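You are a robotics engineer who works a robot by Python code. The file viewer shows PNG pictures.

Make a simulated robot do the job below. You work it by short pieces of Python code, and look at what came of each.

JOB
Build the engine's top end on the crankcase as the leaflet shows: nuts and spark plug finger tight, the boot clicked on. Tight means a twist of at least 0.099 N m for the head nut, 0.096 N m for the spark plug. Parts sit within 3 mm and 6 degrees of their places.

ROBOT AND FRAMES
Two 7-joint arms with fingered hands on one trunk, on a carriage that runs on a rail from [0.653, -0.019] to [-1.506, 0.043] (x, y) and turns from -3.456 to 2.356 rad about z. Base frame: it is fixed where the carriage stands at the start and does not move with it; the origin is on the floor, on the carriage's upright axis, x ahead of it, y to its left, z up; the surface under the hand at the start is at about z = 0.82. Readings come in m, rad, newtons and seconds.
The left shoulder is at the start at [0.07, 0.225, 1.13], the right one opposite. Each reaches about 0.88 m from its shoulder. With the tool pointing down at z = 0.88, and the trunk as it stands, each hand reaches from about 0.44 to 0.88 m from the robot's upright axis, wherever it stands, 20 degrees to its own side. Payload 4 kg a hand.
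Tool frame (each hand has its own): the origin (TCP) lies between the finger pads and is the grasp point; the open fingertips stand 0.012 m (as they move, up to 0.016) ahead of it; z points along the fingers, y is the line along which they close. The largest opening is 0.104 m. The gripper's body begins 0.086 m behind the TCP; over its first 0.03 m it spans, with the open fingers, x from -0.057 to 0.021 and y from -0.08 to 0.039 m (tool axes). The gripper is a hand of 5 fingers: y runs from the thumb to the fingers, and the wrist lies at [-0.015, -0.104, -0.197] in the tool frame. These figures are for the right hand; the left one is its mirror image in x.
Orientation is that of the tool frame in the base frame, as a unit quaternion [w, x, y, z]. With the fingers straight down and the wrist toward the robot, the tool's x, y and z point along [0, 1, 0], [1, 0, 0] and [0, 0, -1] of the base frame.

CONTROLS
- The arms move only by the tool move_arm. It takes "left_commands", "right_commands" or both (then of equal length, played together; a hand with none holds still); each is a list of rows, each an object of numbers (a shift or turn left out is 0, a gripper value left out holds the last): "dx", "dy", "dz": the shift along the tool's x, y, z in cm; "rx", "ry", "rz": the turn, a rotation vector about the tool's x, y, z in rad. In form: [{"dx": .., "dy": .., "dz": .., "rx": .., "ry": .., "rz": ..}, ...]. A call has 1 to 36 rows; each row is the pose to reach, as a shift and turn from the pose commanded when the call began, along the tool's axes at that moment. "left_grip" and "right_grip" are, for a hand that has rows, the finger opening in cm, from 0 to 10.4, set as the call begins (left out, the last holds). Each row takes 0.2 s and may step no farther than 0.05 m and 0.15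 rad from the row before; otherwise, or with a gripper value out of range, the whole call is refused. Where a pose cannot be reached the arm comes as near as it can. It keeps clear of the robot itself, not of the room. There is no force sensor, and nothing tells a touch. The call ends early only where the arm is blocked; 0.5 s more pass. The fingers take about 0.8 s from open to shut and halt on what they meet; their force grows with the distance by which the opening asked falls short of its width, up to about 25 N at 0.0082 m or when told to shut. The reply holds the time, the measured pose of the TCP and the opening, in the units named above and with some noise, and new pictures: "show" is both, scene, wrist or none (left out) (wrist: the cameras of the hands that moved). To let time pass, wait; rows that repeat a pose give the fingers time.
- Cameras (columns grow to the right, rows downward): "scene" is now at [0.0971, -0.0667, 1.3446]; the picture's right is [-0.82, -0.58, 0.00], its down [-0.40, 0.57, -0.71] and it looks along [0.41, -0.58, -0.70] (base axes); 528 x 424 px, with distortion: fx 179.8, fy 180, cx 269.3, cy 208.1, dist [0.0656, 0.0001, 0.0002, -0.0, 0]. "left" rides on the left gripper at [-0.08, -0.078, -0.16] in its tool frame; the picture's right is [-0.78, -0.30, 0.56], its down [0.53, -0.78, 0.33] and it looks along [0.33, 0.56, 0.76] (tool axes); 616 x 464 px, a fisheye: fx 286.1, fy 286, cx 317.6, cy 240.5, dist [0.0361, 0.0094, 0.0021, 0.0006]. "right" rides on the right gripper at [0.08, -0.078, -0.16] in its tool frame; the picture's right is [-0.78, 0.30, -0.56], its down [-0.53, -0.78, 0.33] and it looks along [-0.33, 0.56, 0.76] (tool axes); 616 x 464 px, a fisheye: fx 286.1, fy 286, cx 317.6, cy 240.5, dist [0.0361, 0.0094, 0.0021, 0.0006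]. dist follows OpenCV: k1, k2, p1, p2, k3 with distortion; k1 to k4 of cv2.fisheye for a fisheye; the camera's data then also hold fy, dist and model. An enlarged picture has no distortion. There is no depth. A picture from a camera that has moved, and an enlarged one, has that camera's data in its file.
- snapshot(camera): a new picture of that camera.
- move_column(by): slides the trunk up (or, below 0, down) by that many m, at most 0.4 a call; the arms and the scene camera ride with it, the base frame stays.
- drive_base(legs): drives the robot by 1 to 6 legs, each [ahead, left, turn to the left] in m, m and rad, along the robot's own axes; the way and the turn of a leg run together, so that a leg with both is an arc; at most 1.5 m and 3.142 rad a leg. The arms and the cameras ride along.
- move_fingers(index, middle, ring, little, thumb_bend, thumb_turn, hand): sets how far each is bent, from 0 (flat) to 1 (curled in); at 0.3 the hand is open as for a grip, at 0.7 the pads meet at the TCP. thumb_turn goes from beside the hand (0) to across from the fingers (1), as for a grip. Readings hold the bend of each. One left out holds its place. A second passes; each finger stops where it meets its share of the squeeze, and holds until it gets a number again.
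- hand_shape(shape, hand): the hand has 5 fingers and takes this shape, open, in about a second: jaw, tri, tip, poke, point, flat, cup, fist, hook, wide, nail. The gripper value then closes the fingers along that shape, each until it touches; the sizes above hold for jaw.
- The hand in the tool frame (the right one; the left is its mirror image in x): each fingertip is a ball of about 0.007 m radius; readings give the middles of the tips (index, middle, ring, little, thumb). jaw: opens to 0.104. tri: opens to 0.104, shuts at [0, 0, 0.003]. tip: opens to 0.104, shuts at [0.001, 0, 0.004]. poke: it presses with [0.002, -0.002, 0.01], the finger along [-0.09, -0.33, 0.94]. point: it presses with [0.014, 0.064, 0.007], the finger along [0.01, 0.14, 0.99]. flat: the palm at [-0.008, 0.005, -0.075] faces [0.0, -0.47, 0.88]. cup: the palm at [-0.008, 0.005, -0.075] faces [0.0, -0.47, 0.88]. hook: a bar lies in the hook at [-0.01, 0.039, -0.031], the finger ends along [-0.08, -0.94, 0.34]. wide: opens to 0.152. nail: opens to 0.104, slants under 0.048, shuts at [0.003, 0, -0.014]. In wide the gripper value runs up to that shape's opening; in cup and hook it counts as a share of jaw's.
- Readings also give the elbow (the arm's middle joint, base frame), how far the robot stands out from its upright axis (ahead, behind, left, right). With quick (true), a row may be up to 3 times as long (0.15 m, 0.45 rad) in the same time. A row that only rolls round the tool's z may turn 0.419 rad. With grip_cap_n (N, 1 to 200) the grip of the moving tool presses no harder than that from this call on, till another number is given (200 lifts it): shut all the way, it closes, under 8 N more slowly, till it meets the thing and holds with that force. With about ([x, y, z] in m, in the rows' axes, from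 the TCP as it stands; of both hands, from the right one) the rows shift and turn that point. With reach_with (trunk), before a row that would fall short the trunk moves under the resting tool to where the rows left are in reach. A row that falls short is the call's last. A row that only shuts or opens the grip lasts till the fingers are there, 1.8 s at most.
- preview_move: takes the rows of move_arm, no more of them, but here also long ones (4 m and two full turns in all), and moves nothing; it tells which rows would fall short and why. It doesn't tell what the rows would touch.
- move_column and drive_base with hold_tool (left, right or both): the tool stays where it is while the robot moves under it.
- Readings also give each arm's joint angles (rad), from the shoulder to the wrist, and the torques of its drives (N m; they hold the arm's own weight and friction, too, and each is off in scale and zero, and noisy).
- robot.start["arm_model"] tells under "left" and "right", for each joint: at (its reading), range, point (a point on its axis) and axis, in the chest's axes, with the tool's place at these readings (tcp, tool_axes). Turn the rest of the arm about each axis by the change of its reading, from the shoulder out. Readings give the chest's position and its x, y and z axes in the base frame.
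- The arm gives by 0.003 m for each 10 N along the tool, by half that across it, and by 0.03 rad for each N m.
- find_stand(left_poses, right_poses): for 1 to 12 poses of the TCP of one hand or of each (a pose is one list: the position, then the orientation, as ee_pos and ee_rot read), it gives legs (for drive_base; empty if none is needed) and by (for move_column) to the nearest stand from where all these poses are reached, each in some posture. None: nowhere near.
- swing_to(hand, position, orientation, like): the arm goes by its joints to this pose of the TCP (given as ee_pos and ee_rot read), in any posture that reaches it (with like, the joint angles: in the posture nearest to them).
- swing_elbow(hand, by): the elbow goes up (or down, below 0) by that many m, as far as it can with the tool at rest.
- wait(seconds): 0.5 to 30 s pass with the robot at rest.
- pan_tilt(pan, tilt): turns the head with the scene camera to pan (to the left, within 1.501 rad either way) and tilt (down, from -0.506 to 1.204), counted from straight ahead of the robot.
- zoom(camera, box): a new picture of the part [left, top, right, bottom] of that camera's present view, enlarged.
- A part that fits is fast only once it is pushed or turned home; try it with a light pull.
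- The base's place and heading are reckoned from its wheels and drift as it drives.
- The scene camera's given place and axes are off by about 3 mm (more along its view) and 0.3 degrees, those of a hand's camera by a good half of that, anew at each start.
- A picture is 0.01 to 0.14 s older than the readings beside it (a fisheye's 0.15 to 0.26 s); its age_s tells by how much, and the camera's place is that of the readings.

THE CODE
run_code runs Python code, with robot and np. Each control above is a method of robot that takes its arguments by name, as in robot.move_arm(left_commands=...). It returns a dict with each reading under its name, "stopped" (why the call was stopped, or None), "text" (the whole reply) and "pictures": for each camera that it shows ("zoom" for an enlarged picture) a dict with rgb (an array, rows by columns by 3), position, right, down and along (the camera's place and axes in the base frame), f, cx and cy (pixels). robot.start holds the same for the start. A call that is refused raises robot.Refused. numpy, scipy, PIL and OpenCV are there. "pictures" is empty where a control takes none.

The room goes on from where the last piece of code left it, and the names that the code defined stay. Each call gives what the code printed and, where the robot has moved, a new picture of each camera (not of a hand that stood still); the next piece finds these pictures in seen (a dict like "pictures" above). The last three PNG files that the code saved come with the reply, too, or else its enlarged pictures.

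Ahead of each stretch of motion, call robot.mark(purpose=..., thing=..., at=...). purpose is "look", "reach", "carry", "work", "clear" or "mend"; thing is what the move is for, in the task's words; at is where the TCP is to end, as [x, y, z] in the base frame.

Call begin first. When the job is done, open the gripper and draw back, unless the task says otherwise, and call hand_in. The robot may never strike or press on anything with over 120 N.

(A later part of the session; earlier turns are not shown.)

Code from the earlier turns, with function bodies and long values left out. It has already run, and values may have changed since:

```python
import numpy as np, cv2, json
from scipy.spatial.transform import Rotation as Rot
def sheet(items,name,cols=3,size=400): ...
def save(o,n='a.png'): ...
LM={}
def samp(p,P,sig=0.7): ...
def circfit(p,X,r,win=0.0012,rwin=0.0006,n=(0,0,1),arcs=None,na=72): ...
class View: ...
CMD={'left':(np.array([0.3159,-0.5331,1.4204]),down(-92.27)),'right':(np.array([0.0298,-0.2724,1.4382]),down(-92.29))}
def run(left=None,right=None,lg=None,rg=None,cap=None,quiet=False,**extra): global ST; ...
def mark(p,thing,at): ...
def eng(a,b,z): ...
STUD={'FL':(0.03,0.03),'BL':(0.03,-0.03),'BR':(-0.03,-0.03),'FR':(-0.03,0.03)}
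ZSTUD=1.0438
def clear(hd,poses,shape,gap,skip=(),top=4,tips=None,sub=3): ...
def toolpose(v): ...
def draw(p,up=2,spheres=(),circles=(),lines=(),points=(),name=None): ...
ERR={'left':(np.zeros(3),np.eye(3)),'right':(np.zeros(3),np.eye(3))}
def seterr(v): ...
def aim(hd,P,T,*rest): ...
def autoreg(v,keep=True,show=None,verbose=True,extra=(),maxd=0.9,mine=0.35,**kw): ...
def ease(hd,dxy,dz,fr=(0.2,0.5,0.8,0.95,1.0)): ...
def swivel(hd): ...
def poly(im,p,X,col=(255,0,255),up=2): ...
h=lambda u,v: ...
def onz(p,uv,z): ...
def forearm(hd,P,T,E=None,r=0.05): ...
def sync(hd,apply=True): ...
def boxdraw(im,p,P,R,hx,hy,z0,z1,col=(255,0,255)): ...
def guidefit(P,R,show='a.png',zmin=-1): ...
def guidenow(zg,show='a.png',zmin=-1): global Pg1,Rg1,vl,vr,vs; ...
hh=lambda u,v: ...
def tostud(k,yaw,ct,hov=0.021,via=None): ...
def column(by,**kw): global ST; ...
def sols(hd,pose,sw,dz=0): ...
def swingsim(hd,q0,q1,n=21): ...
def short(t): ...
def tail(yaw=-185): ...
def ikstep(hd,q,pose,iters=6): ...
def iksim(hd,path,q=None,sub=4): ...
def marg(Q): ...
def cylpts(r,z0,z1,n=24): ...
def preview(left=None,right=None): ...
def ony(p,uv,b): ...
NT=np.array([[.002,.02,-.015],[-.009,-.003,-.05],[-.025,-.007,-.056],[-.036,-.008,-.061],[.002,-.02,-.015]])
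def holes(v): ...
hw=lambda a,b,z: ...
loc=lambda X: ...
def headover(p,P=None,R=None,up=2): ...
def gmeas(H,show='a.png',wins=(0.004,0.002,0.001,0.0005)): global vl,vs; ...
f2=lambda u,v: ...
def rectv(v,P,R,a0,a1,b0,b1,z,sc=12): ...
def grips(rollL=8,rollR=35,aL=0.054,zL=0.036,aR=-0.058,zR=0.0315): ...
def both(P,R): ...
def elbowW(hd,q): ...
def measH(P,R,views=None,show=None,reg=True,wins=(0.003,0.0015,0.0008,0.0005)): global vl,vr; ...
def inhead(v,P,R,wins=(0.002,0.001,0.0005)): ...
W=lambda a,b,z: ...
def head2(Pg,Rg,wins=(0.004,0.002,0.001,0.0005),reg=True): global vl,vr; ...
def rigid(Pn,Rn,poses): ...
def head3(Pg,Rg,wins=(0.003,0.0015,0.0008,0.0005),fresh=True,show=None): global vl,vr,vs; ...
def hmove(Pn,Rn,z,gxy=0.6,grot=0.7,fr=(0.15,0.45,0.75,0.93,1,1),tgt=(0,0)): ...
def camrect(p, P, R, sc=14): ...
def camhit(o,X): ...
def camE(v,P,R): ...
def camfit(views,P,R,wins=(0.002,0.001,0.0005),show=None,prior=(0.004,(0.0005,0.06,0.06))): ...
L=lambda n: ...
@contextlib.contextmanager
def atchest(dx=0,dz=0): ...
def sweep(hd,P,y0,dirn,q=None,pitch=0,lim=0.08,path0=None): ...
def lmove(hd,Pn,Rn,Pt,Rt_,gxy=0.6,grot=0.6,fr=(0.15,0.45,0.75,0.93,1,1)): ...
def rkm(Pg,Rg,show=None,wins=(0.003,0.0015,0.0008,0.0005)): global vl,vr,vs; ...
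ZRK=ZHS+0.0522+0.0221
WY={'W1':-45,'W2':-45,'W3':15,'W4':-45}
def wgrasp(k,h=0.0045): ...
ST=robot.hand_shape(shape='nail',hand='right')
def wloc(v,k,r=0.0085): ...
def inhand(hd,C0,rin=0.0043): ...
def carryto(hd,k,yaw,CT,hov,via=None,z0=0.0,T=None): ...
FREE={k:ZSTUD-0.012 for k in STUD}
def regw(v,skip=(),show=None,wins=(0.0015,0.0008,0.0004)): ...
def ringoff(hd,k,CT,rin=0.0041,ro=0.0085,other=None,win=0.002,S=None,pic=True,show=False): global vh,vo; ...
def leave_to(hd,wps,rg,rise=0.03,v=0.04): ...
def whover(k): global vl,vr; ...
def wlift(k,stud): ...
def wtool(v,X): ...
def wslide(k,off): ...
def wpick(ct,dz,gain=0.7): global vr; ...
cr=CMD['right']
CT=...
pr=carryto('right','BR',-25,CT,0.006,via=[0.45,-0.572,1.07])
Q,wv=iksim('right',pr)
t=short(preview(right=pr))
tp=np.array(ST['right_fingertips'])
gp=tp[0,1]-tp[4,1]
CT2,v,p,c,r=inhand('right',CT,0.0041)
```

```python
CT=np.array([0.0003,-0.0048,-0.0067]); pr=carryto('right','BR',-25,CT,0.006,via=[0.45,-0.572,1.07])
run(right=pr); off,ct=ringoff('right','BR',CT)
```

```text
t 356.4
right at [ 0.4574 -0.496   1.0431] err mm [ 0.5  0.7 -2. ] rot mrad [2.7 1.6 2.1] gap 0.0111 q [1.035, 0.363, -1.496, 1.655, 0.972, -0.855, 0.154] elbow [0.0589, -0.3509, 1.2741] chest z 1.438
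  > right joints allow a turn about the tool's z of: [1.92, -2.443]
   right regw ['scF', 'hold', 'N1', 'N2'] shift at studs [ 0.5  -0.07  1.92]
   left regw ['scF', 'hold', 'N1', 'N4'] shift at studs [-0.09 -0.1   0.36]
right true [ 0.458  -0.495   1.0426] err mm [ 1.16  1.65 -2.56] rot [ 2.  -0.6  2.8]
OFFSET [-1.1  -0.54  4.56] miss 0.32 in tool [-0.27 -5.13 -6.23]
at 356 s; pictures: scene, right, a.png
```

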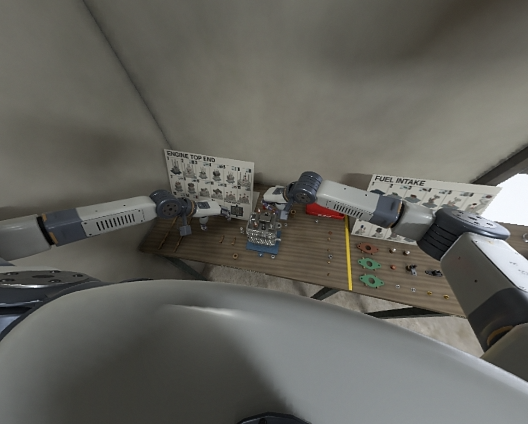

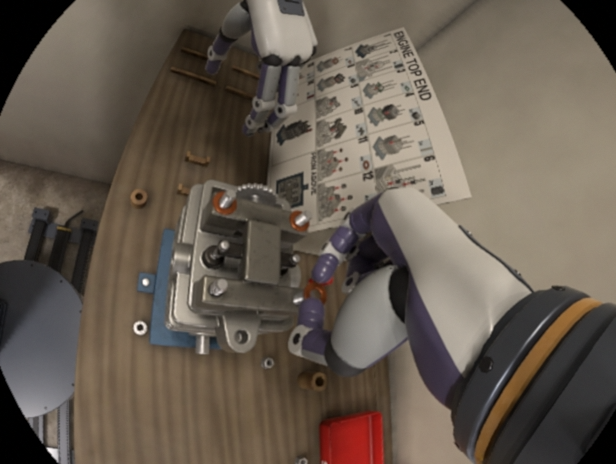

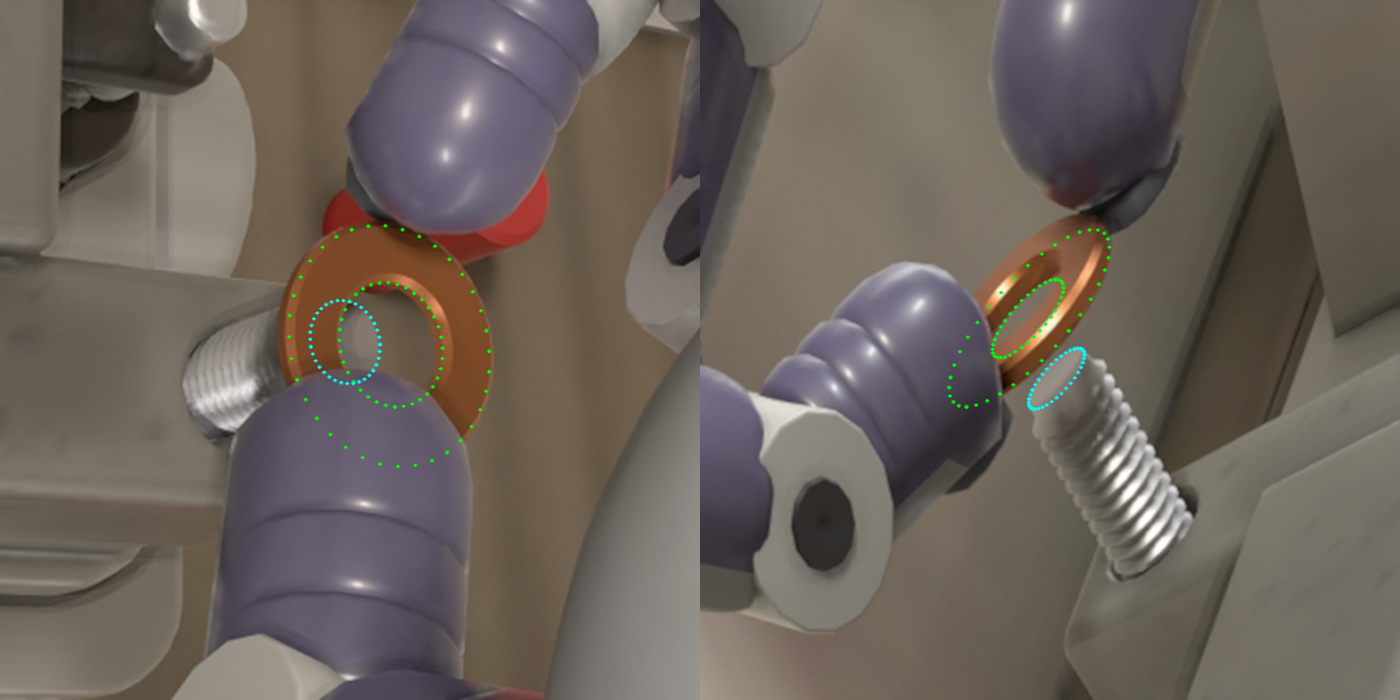

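```python
CT=np.array([-0.0001,-0.0051,-0.0069])
run(right=ease('right',[0.001,0.0002],-0.0026,fr=(0.3,0.8,1,1)))
off,ct=ringoff('right','BR',CT,win=0.001)
if np.hypot(*off[:2])<0.0007: wslide('BR',off)
```

```text
t 357.3
right at [ 0.4601 -0.4945  1.0385] err mm [ 2.2  2.  -4. ] rot mrad [2.7 1.6 2.1] gap 0.0111 q [1.03, 0.358, -1.497, 1.646, 0.967, -0.852, 0.154] elbow [0.0634, -0.3466, 1.2706] chest z 1.438
  > right joints allow a turn about the tool's z of: [1.92, -2.443]
   right regw ['scF', 'hold', 'N1', 'N2'] shift at studs [0.15 0.36 1.73]
   left regw ['scF', 'hold', 'N1', 'N4'] shift at studs [-0.17 -0.15  0.27]
right true [ 0.4602 -0.4946  1.0392] err mm [ 2.36  1.89 -3.3 ] rot [ 3.  -1.4  4.5]
OFFSET [ 1.09 -0.06  1.47] miss 0.26 in tool [-0.22 -5.17 -6.48]
at 357 s; pictures: scene, right, a.png
```

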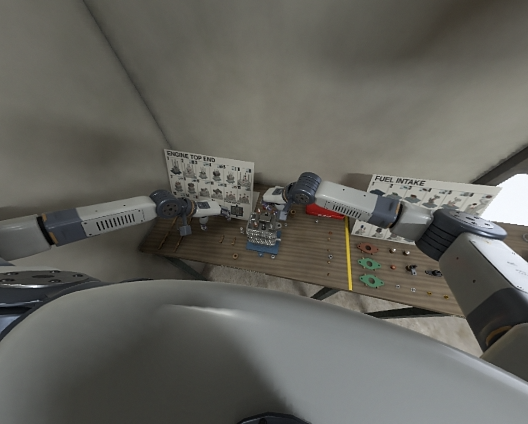

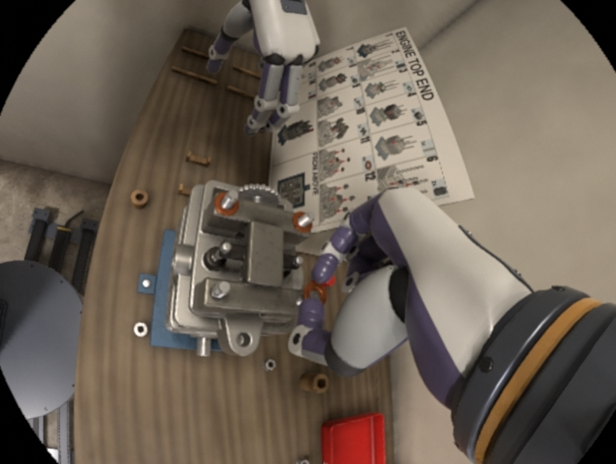

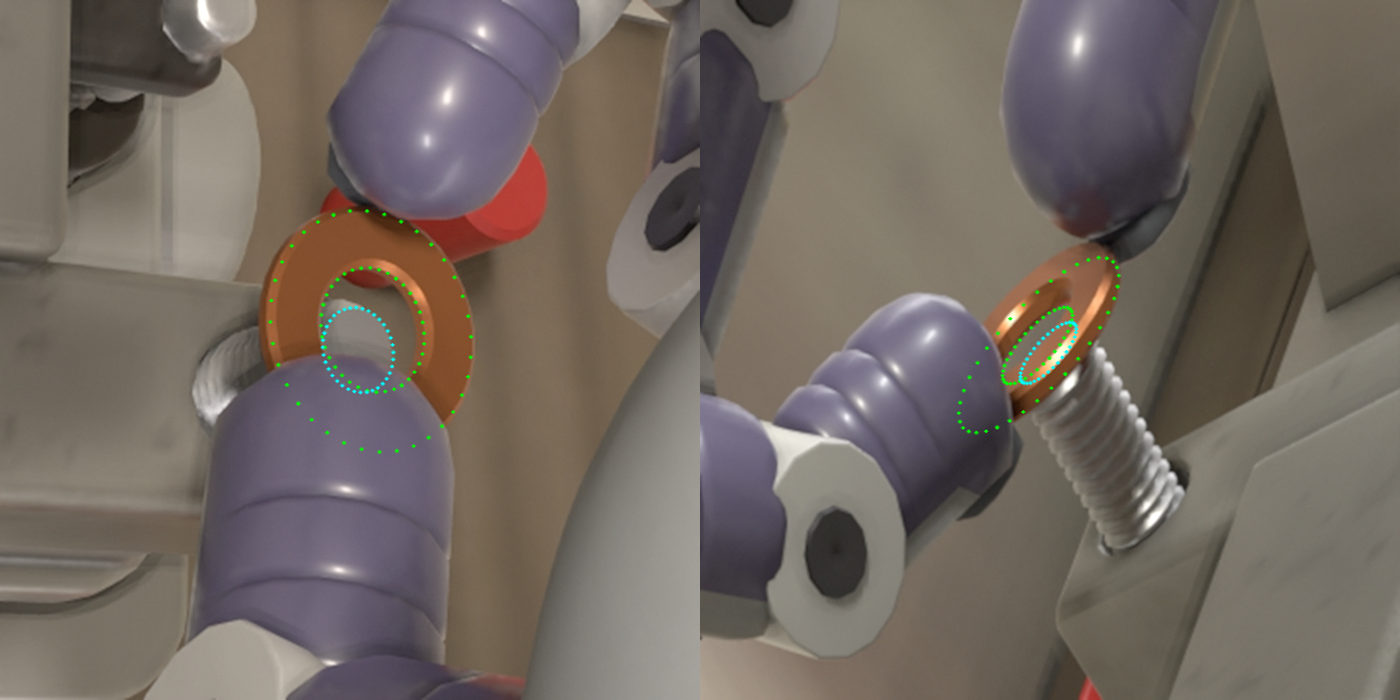

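```python
run(right=ease('right',[-0.0003,0],-0.0108,fr=(0.12,0.3,0.55,0.82,1)))
S=eng(*STUD['BR'],ZSTUD-0.007); sheet([draw(View(c).look(S,0.02),1) for c in ('right','left')],'b.png',2,600)
```

```text
t 358.7
right at [ 0.4583 -0.4951  1.0295] err mm [ 0.7  1.4 -2.2] rot mrad [2.7 1.6 2.1] gap 0.0112 q [1.016, 0.353, -1.503, 1.627, 0.96, -0.834, 0.143] elbow [0.0626, -0.3448, 1.2663] chest z 1.438
  > right joints allow a turn about the tool's z of: [1.92, -2.269]
at 359 s; pictures: scene, right, b.png
```

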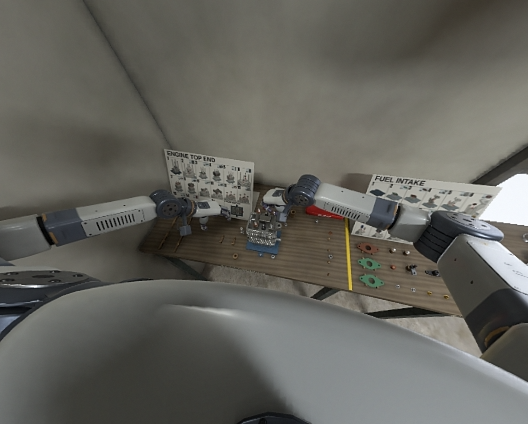

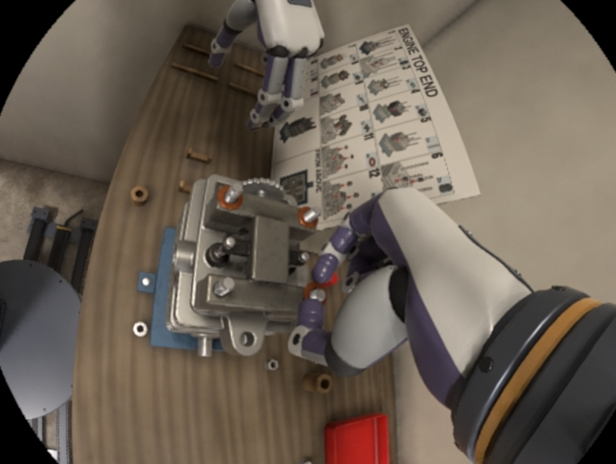

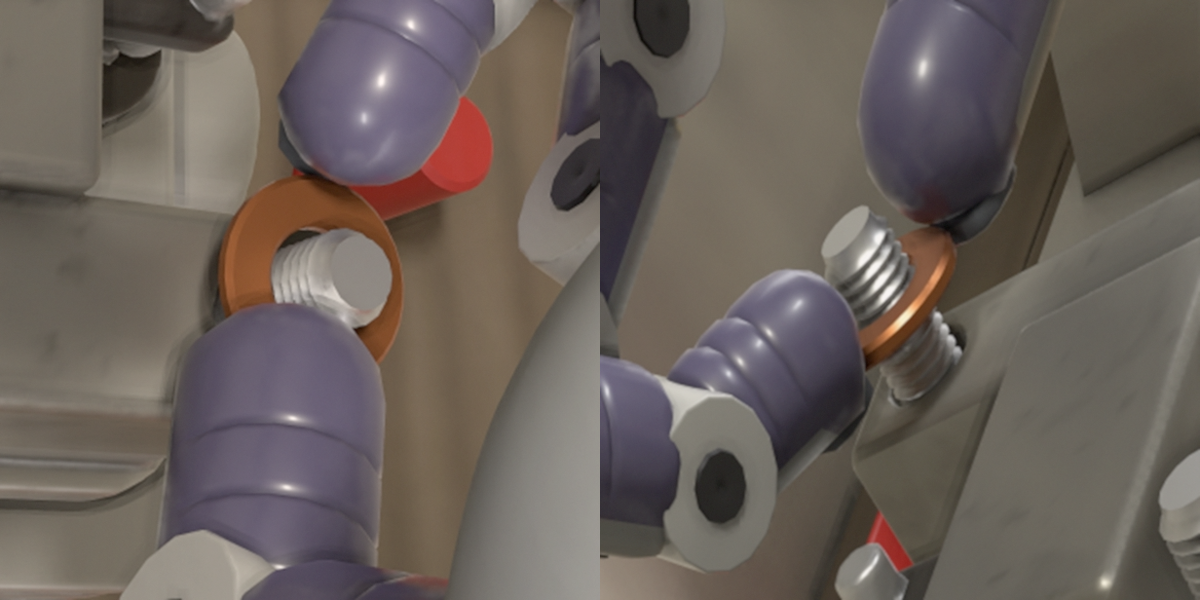

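```python
ERR['right']=(np.array([0.0008,0.001,-0.0019]),Rot.from_rotvec([0.001,0.0005,0.002]).as_matrix())
WY['W4']=-40; g=wgrasp('W4',0.008); hv=aim('right',g[0]+[0,0,0.012],g[1])
pr=leave_to('right',[(np.array([0.33,-0.52,1.04]),g[1],0.05),(hv[0]+[0.012,0.002,0.045],hv[1],0.03),hv],2.6,rise=0.03)
Q,wv=iksim('right',pr); print(len(pr),wv,marg(Q),np.round(Q[-1],2),clear('right',pr,'nail',.02,tips=NT,top=6),min(forearm('right',*p[:2],elbowW('right',q))[0] for p,q in zip(pr,Q))); t=short(preview(right=pr)); print(t)
if t.startswith('every'):
    mark('clear','copper washer',pr[4][0]); run(right=pr[:2],rg=2.6,cap=200,quiet=True)
    mark('reach','copper washer',g[0]); run(right=pr[2:]); FREE['BR']=ZRK+0.003
    save(draw(View('left').look(eng(*STUD['BR'],ZRK+0.004),0.02),1),'b.png')
    vr=View('right'); autoreg(vr,keep=False,win=.005,mine=.3); seterr(vr); ct,c=wtool(vr,LM['W4']); print((c-LM['W4'])*1000,ST['right_fingertips'][0],ST['right_fingertips'][4])
```

```text
18 0.0 [1.87 0.76 1.02 0.74 1.11 1.12 2.06] [ 0.72  0.6  -1.4   1.01  1.75 -0.4  -0.94] [(4.7, 'studBR', 'thumb'), (9.3, 'adjust', 'f0'), (11.0, 'railR', 'thumb'), (14.9, 'table', 'thumb'), (18.6, 'peg3', 'thumb'), (19.9, 'studBL', 'f0')] (114, 'leaflet2')
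every row is in reach
t 363.7
right at [ 0.1804 -0.5498  0.8226] err mm [ 3.2  1.  -3.4] rot mrad [-2.6 -1.2  1.1] gap 0.026 q [0.707, 0.586, -1.386, 0.995, 1.751, -0.408, -0.951] elbow [-0.0069, -0.261, 1.2177] chest z 1.4382
  > right joints allow a turn about the tool's z of: [0.0, -0.698]
right reg [-0.76  1.13  2.93  0.03 -0.11 -7.93] {'N2': 0.09, 'N4': 0.1}
right true [ 0.179  -0.5494  0.8262] err mm [1.81 1.43 0.23] rot [-0.5 -0.8 -6.6]
washer in tool [-2.74 -0.08  6.13] r 4.0
[-0.8276 -1.6047 -0.8335] [0.0024, 0.0199, -0.0144] [0.0022, -0.0217, -0.0156]
at 364 s; pictures: scene, right, b.png, a.png
```

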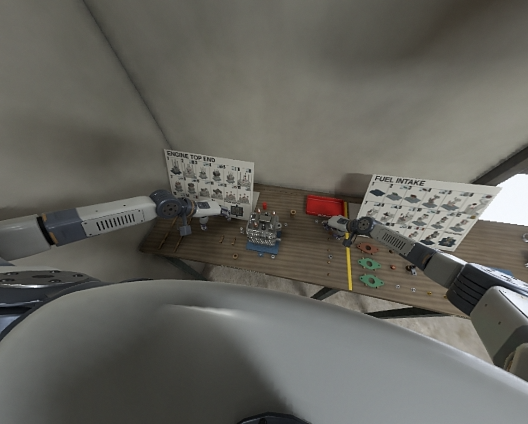

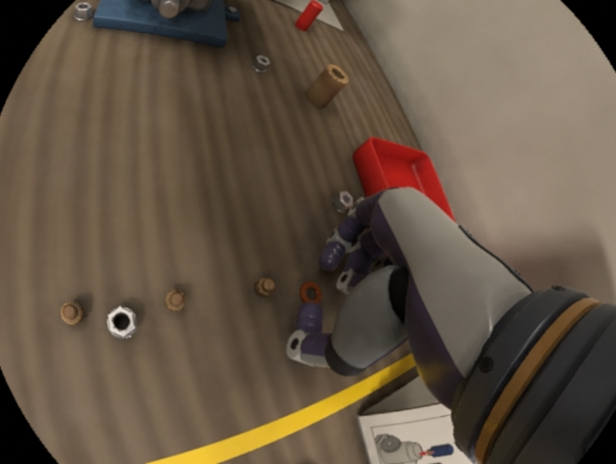

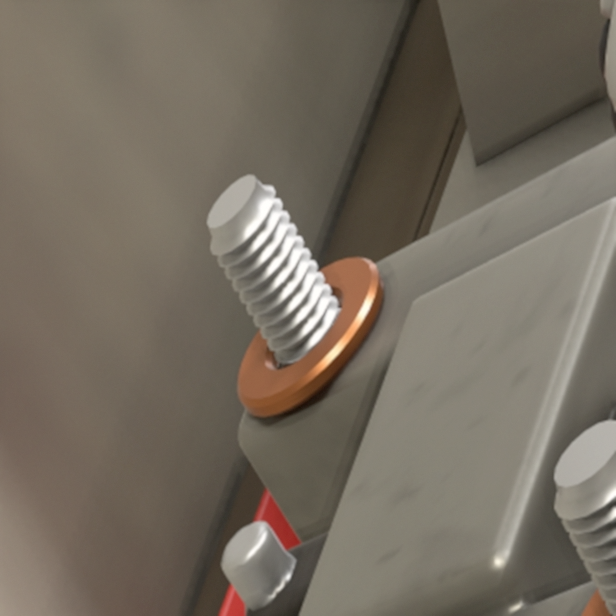

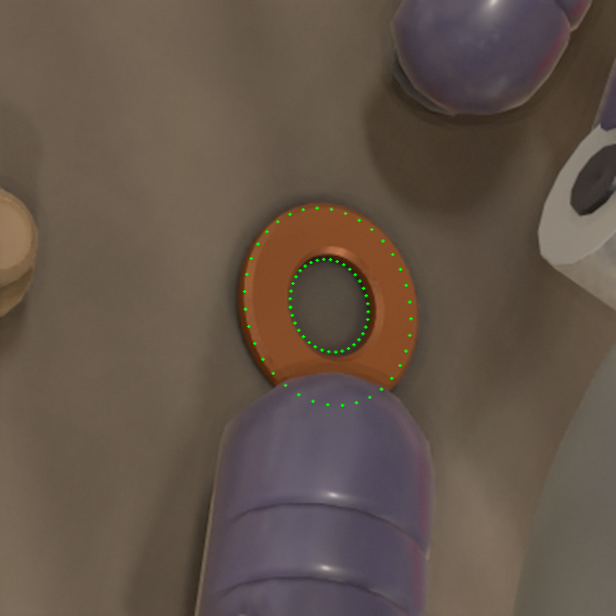

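```python
T=CMD['right'][1]
run(right=ease('right',T@np.array([-0.0009,-0.0005,0]),0.8148-CMD['right'][0][2],fr=(0.25,0.6,0.88,1.0)))
def wray(z=-0.0064):
    v=View('right'); P,T=toolpose(v); X=P+T@np.array([0,-0.001,z]); p=v.look(X,0.022); c,r,q=circfit(p,X,0.0041,win=0.004,rwin=0.0002); ct=T.T@(c-P); print('washer in tool',np.round(ct*1000,2),'r',round(r*1000,2)); save(draw(p,1,circles=[(c,r),(c,0.0085)]),'a.png'); return ct
ct=wray()
if -0.0012<ct[0]<0.0015:
    run(right=[CMD['right']],rg=0,cap=5); tp=np.array(ST['right_fingertips']); print(tp[0],tp[4],tp[0,1]-tp[4,1]); ct=wray()
```

```text
t 364.9
right at [ 0.1786 -0.5515  0.8129] err mm [ 2.4 -0.3 -1.9] rot mrad [-1.8 -3.  -1.5] gap 0.0261 q [0.684, 0.557, -1.351, 0.939, 1.782, -0.419, -1.023] elbow [0.0025, -0.2582, 1.2099] chest z 1.4385
  > right joints allow a turn about the tool's z of: [0.0, -0.698]
washer in tool [-1.21 -1.17 -6.4 ] r 4.23
at 365 s; pictures: scene, right, a.png
```

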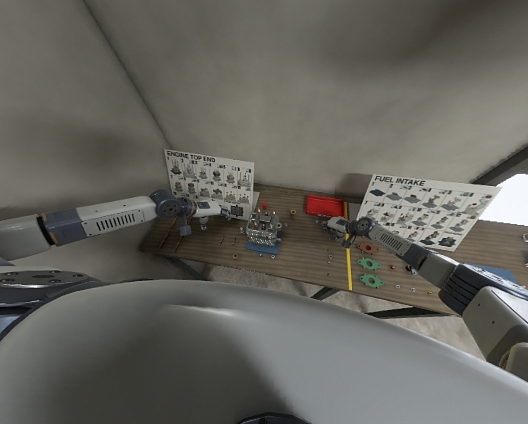

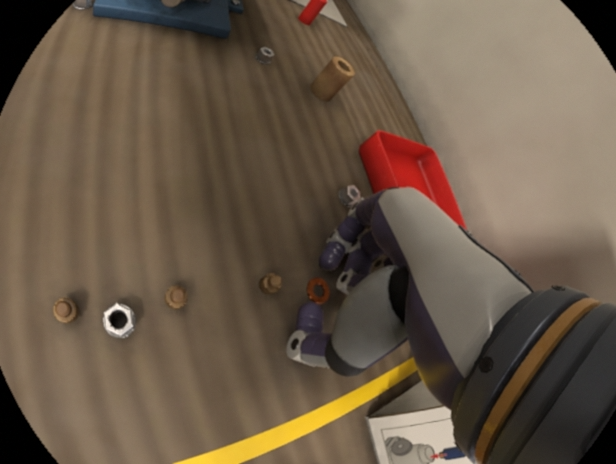

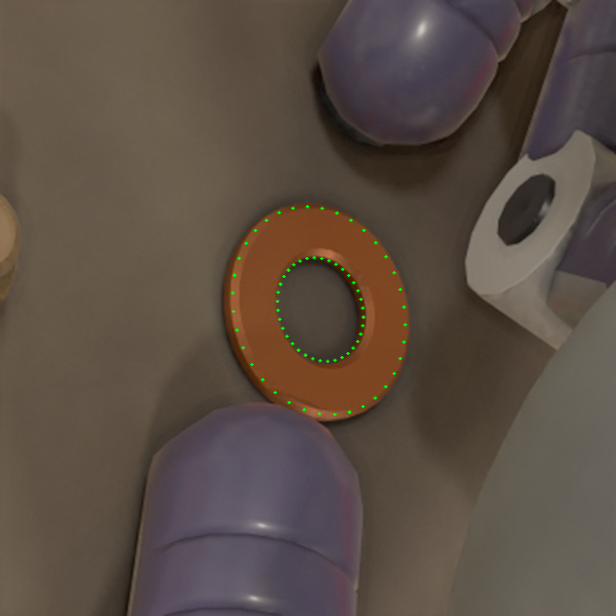

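```python
cr=CMD['right']; run(right=[(cr[0]+cr[1]@[-0.001,-0.0004,0],cr[1])],quiet=True)
run(right=[CMD['right']],rg=0,cap=5); tp=np.array(ST['right_fingertips']); gp=tp[0,1]-tp[4,1]; print(tp[0],tp[4],gp); ct=wray()
if 0.0255<gp<0.0283 and abs(ct[0])<0.0016: CT=wlift('W4','FR')
```

```text
t 366.3
right at [ 0.1784 -0.5516  0.8125] err mm [ 3.1  0.1 -2.3] rot mrad [-0.9 -4.8  0.3] gap 0.0149 q [0.682, 0.553, -1.344, 0.932, 1.787, -0.422, -1.033] elbow [0.003, -0.2582, 1.2081] chest z 1.4385
  > right joints allow a turn about the tool's z of: [0.0, -0.698]
[ 0.0033  0.0133 -0.0139] [ 0.0017 -0.0152 -0.0154] 0.028499999999999998
washer in tool [ 0.   -1.59 -6.4 ] r 4.33
at 366 s; pictures: scene, right, a.png
```

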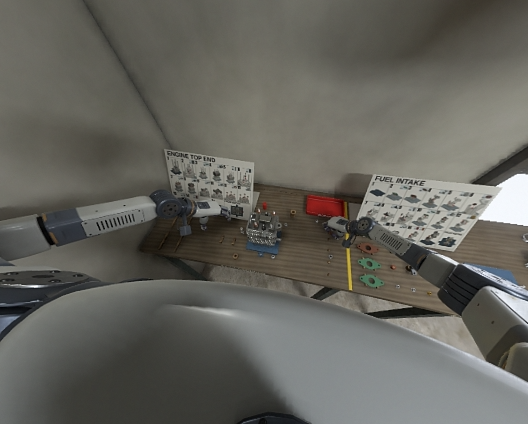

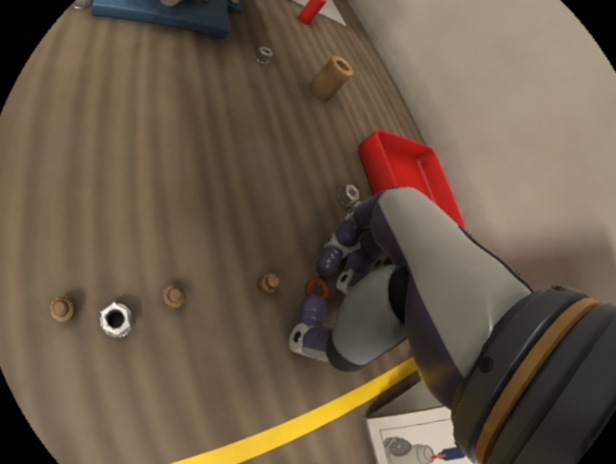

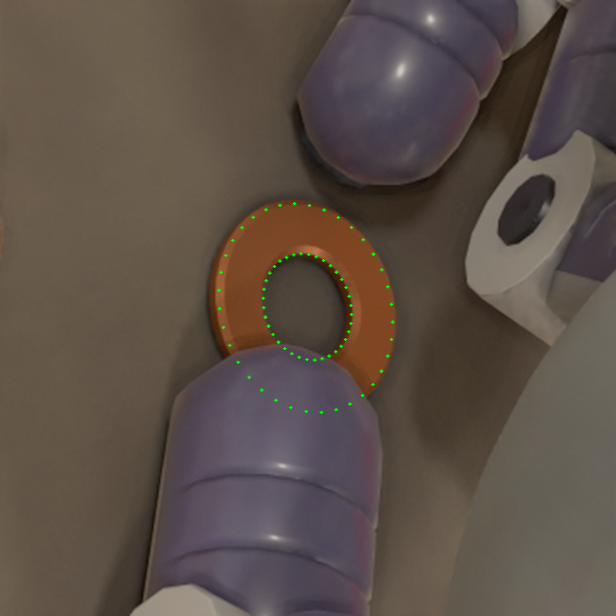

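```python
cr=CMD['right']
run(right=[(cr[0]+[0,0,z],cr[1]) for z in (0.0007,0.0012,0.0012,0.0012)],quiet=True)
tp=np.array(ST['right_fingertips']); gp=tp[0,1]-tp[4,1]; print(tp[0],tp[4],gp); ct=wray()
if 0.0255<gp<0.028 and abs(ct[0])<0.0018: CT=wlift('W4','FR')
```

```text
[ 0.0043  0.0127 -0.0135] [ 0.0035 -0.0146 -0.0151] 0.027299999999999998
washer in tool [ 2.14 -2.8  -6.4 ] r 3.95
at 367 s; pictures: scene, right, a.png
```

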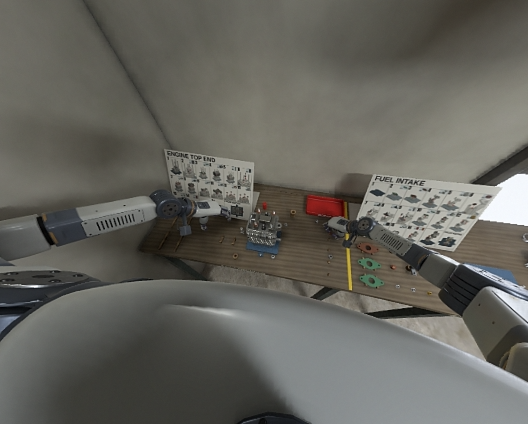

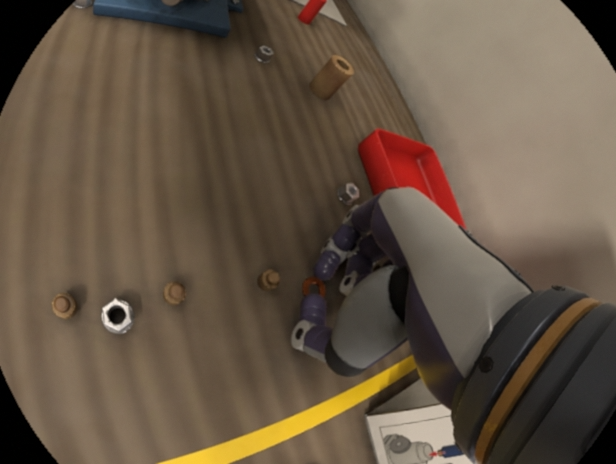

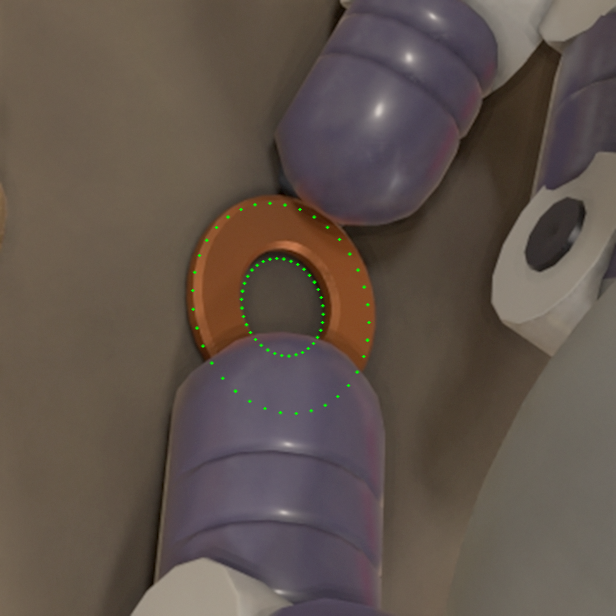

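```python
CT=wlift('W4','FR'); tp=np.array(ST['right_fingertips']); print(tp[0,1]-tp[4,1])
```

```text
t 369.1
right at [ 0.1776 -0.5522  0.836 ] err mm [ 2.3 -0.5 -4. ] rot mrad [ 0.  -2.2  0.3] gap 0.0107 q [0.749, 0.623, -1.442, 1.054, 1.735, -0.396, -0.881] elbow [-0.0155, -0.2636, 1.2287] chest z 1.4387
  > right joints allow a turn about the tool's z of: [0.0, -0.873]
[ 0.0043  0.0127 -0.0135] [ 0.0035 -0.0146 -0.0151]
in tool [ 2.96 -2.95 -7.6 ] r 3.95
0.027299999999999998
at 369 s; pictures: scene, right, a.png
```

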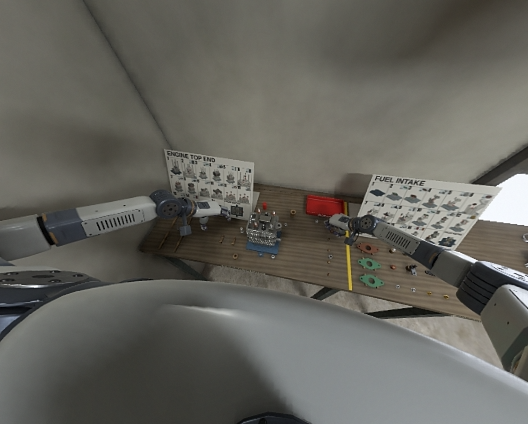

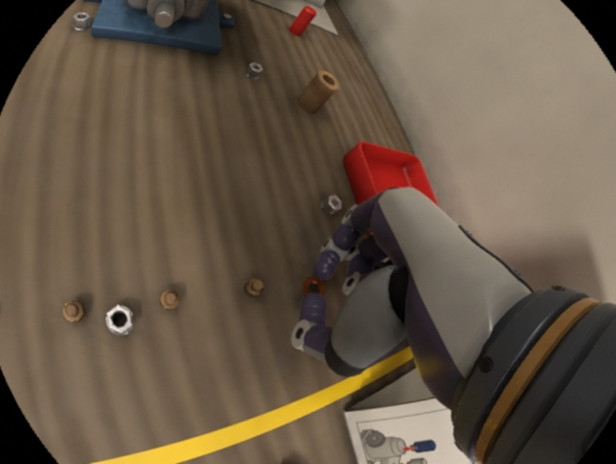

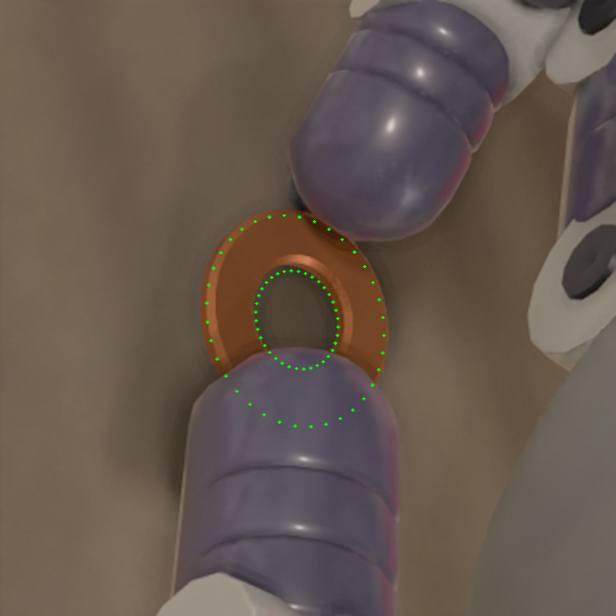

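```python
CT=np.array([0.0024,-0.0026,-0.0068])
ERR['right']=(np.array([0.0018,0.0017,-0.0022]),Rot.from_rotvec([0.0015,-0.0005,0.002]).as_matrix())
pr=carryto('right','FR',-25,CT,0.006,via=[0.27,-0.51,1.07])
Q,wv=iksim('right',pr); print(len(pr),wv,marg(Q),np.round(Q[-1],2),clear('right',pr,'nail',.02,tips=NT)); t=short(preview(right=pr)); print(t)
if t.startswith('every'):
    run(right=pr); off,ct=ringoff('right','FR',CT)
```

```text
17 0.0 [1.85 0.82 0.98 0.62 1.17 1.12 2.19] [ 1.03  0.42 -1.57  1.86  0.81 -0.89  0.37] [(14.9, 'studFR', 'thumb'), (20.6, 'bridge', 'f0'), (21.0, 'adjust', 'f0'), (25.3, 'railR', 'thumb')]
every row is in reach
t 372.5
right at [ 0.4567 -0.4369  1.0415] err mm [ 1.3  0.6 -4.1] rot mrad [ 1.   3.9 -5.3] gap 0.0108 q [1.021, 0.414, -1.567, 1.854, 0.801, -0.895, 0.375] elbow [0.0424, -0.3415, 1.2722] chest z 1.438
  > right joints allow a turn about the tool's z of: [1.571, -3.142]
   right regw ['scF', 'hold', 'N1', 'N2'] shift at studs [ 0.12  1.16 -0.38]
   left regw ['scF', 'hold', 'N1', 'N4'] shift at studs [-0.1  -0.16  0.28]
right true [ 0.4564 -0.4372  1.0443] err mm [ 1.05  0.35 -1.3 ] rot [ 2.7  7.1 -0.2]
OFFSET [-0.86  0.54  7.55] miss 0.62 in tool [ 4.04 -3.56 -7.43]
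at 373 s; pictures: scene, right, a.png
```

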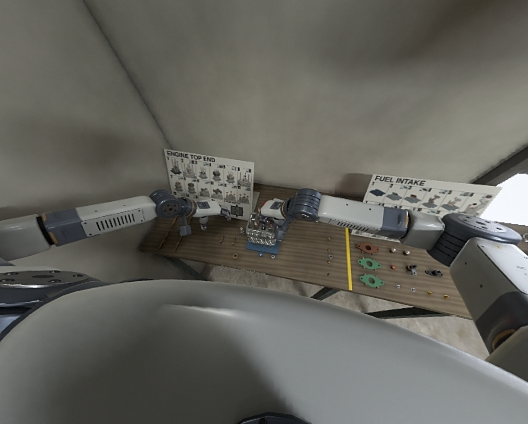

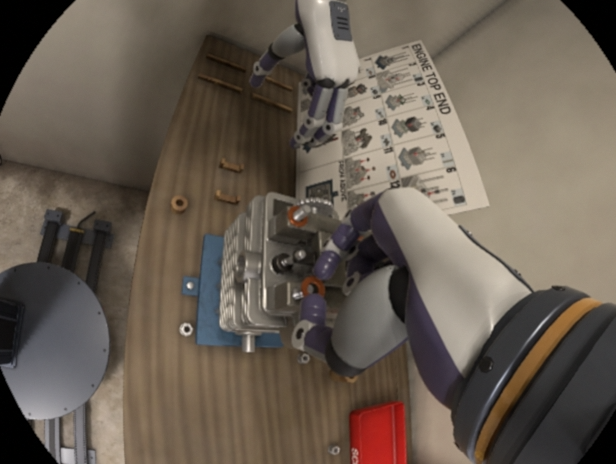

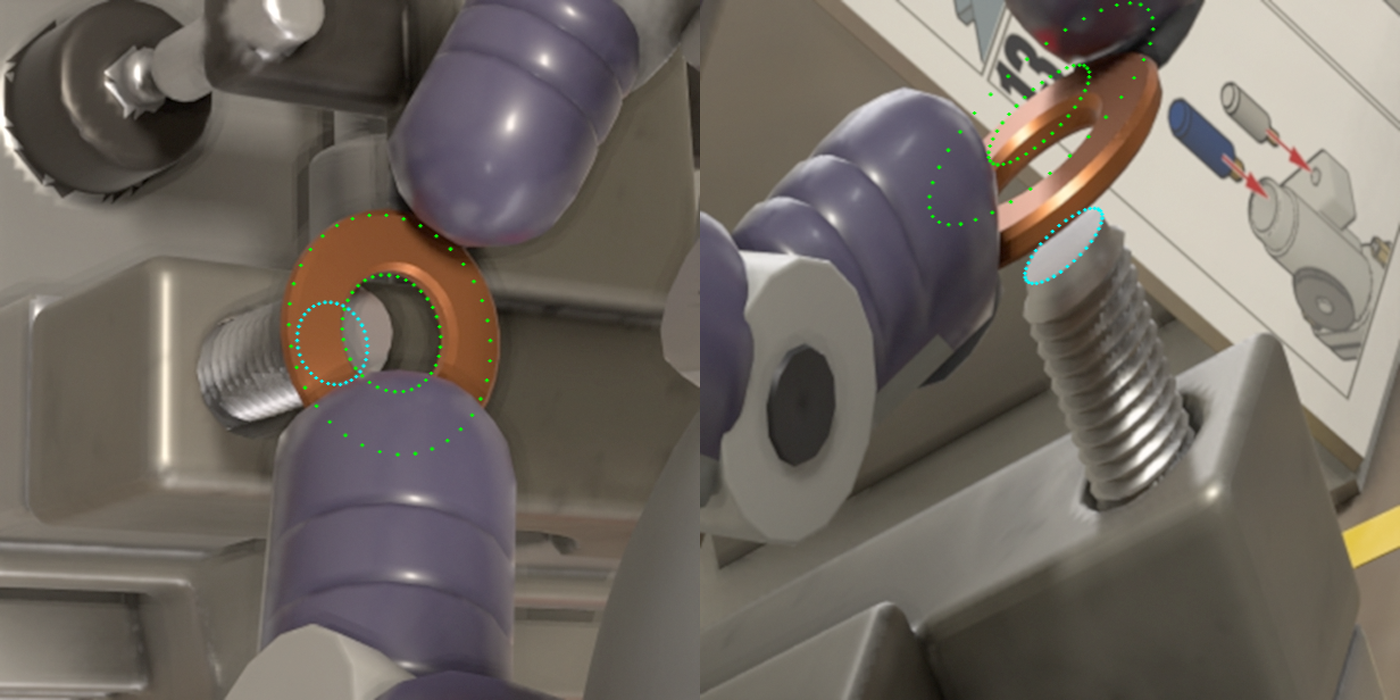

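```python
run(right=ease('right',[0.0008,-0.0006],-0.0034,fr=(0.4,0.9,1)))
S=eng(*STUD['FR'],ZSTUD); vh=View('right'); vo=View('left'); pp=[v.look(S,0.016) for v in (vh,vo)]; sheet([draw(p,1) for p in pp],'a.png',2,800); print(ST['right_fingertips'][0],ST['right_fingertips'][4])
```

```text
t 373.3
right at [ 0.4579 -0.4383  1.0377] err mm [ 1.7 -0.2 -4.5] rot mrad [1.  3.9 3.6] gap 0.0108 q [1.019, 0.41, -1.571, 1.841, 0.805, -0.887, 0.361] elbow [0.0452, -0.3385, 1.2708] chest z 1.438
  > right joints allow a turn about the tool's z of: [2.618, -3.142]
[0.0039, 0.0107, -0.0138] [0.0015, -0.0152, -0.0136]
at 373 s; pictures: scene, right, a.png
```

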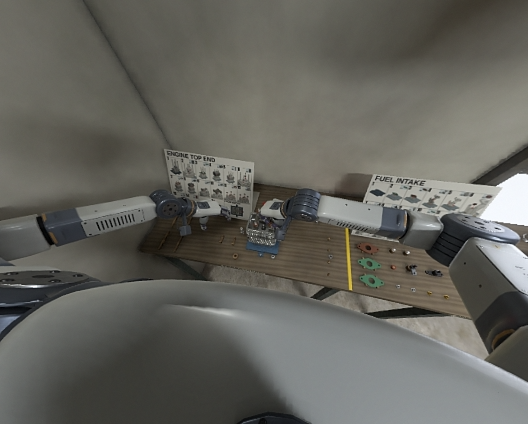

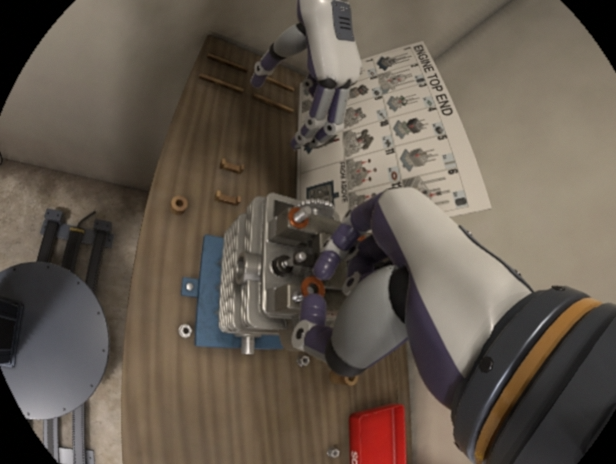

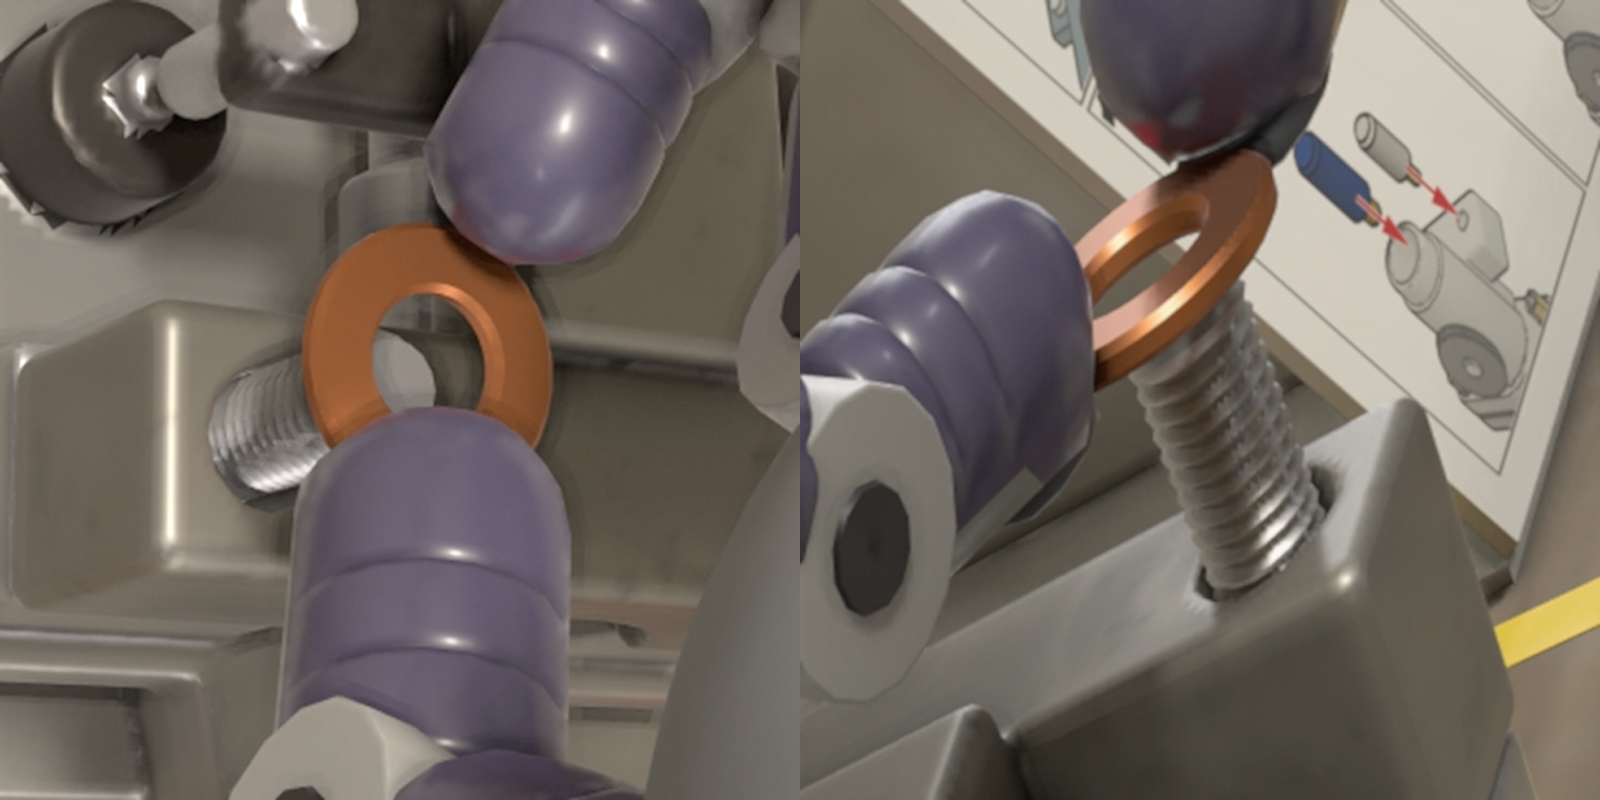

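```python
run(right=ease('right',[-0.0003,0.0001],-0.0112,fr=(0.12,0.3,0.55,0.82,1)))
S=eng(*STUD['FR'],ZSTUD-0.007); sheet([draw(View(c).look(S,0.02),1) for c in ('right','left')],'b.png',2,600)
```

```text
t 374.7
right at [ 0.4574 -0.4367  1.0275] err mm [ 1.5  1.3 -3.5] rot mrad [-0.6  2.9  3.6] gap 0.0101 q [1.002, 0.407, -1.578, 1.824, 0.791, -0.867, 0.356] elbow [0.0454, -0.3375, 1.2654] chest z 1.438
  > right joints allow a turn about the tool's z of: [1.745, -3.142]
at 375 s; pictures: scene, right, b.png
```

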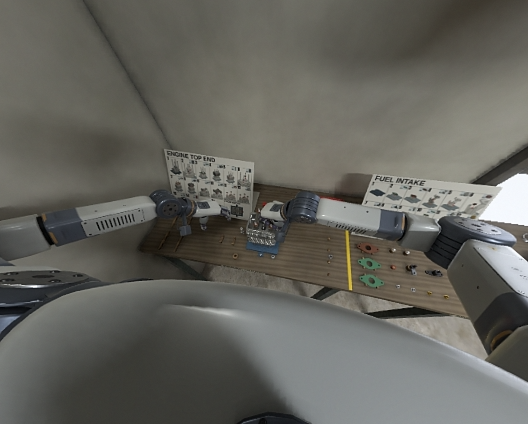

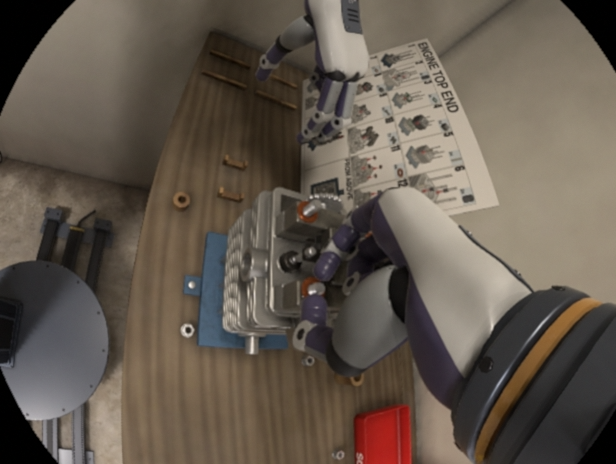

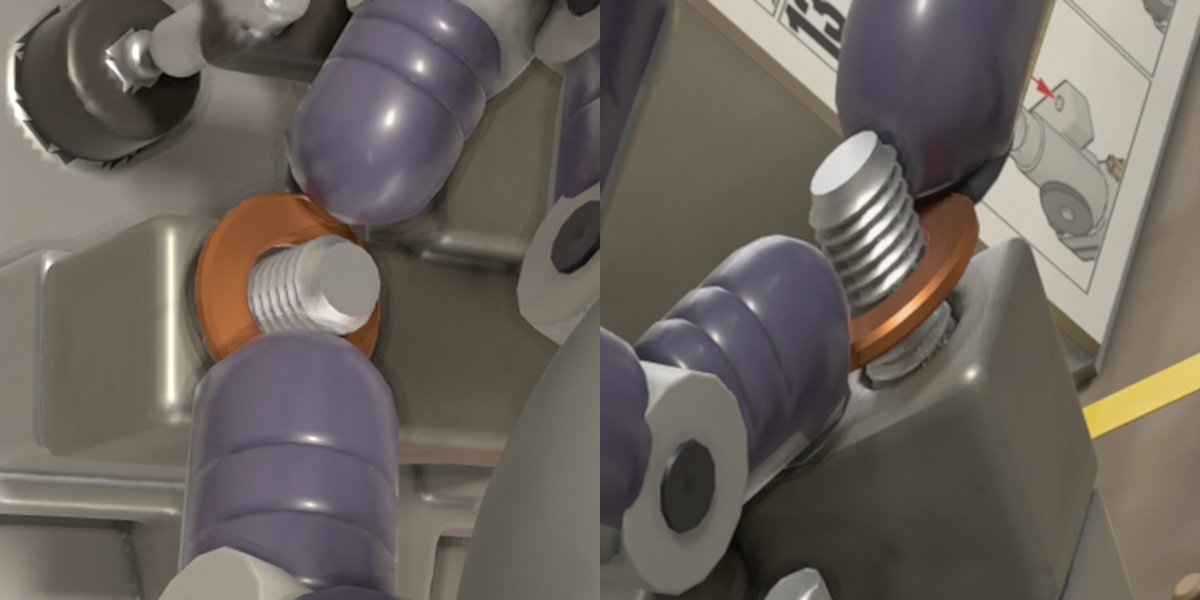

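```python
def hexpts(c,ang,af=0.0065,n=5,m=0.003):
    X=[];N=[]
    for k in range(6):
        t=np.radians(ang+60*k); nn=np.array([np.cos(t),np.sin(t),0]); tt=np.array([-nn[1],nn[0],0])
        for s in np.linspace(-m,m,n): X.append(c+af*nn+s*tt); N.append(nn)
    return np.array(X),np.array(N)
def hexfit(p,c,af=0.0064,win=0.0008):
    best=[]
    for ang in np.arange(0,60,1.5):
        X,N=hexpts(c,ang,af); g=np.arange(-win,win+1e-9,0.0002); DX,DY=np.meshgrid(g,g); D=np.c_[DX.ravel(),DY.ravel(),0*DX.ravel()]
        A=samp(p,X[None]+D[:,None]+N*0.0003,0.7); B=samp(p,X[None]+D[:,None]-N*0.0003,0.7); sc=np.sqrt(np.linalg.norm(A-B,axis=-1)/(A.mean(-1)+B.mean(-1)+60)).mean(1); best.append((sc.max(),ang,D[sc.argmax()]))
    s,a,d=max(best,key=lambda b:b[0]); return a,c+d,s
def hexdraw(p,c,a,up=1):
    im=draw(p,up); t=np.radians(a+30+60*np.arange(7)); poly(im,p,c+0.0075*np.c_[np.cos(t),np.sin(t),0*t],up=up); return im
vs=View('scene'); vr=View('right'); autoreg(vs,keep=False,win=.004,mine=.3); regw(vr,skip=('FR',)); ims=[]; NA={}
for k in('N1','N2','N3','N4'):
    for v in (vs,vr):
        if not v.sees(LM[k]): ims.append(np.zeros((400,400,3),np.uint8)); continue
        p=v.look(LM[k]-[0,0,0.003],0.016); a,c,s=hexfit(p,LM[k]); print(k,v.cam,a,np.round((c-LM[k])*1000,1),round(s,2)); ims.append(hexdraw(p,c,a)); NA[k,v.cam]=a
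sheet(ims,'a.png',4,450)
```

```text
scene reg [ 0.04  0.03 -0.02  0.04 -0.13 -0.11] {'scF': 0.05, 'hold': 0.06, 'N1': 0.09, 'N4': 0.04}
   right regw ['scF', 'hold', 'N1', 'N2'] shift at studs [ 1.19 -0.36  0.95]
N1 scene 7.5 [0. 0. 0.] 0.55
N1 right 6.0 [-0.2  0.2  0. ] 0.65
N2 scene 42.0 [ 0.8 -0.8  0. ] 0.13
N2 right 39.0 [0.8 0.4 0. ] 0.41
N3 scene 21.0 [-0.8 -0.2  0. ] 0.16
N3 right 7.5 [-0.2  0.6  0. ] 0.55
N4 scene 27.0 [0.  0.2 0. ] 0.53
at 375 s; pictures: a.png
```

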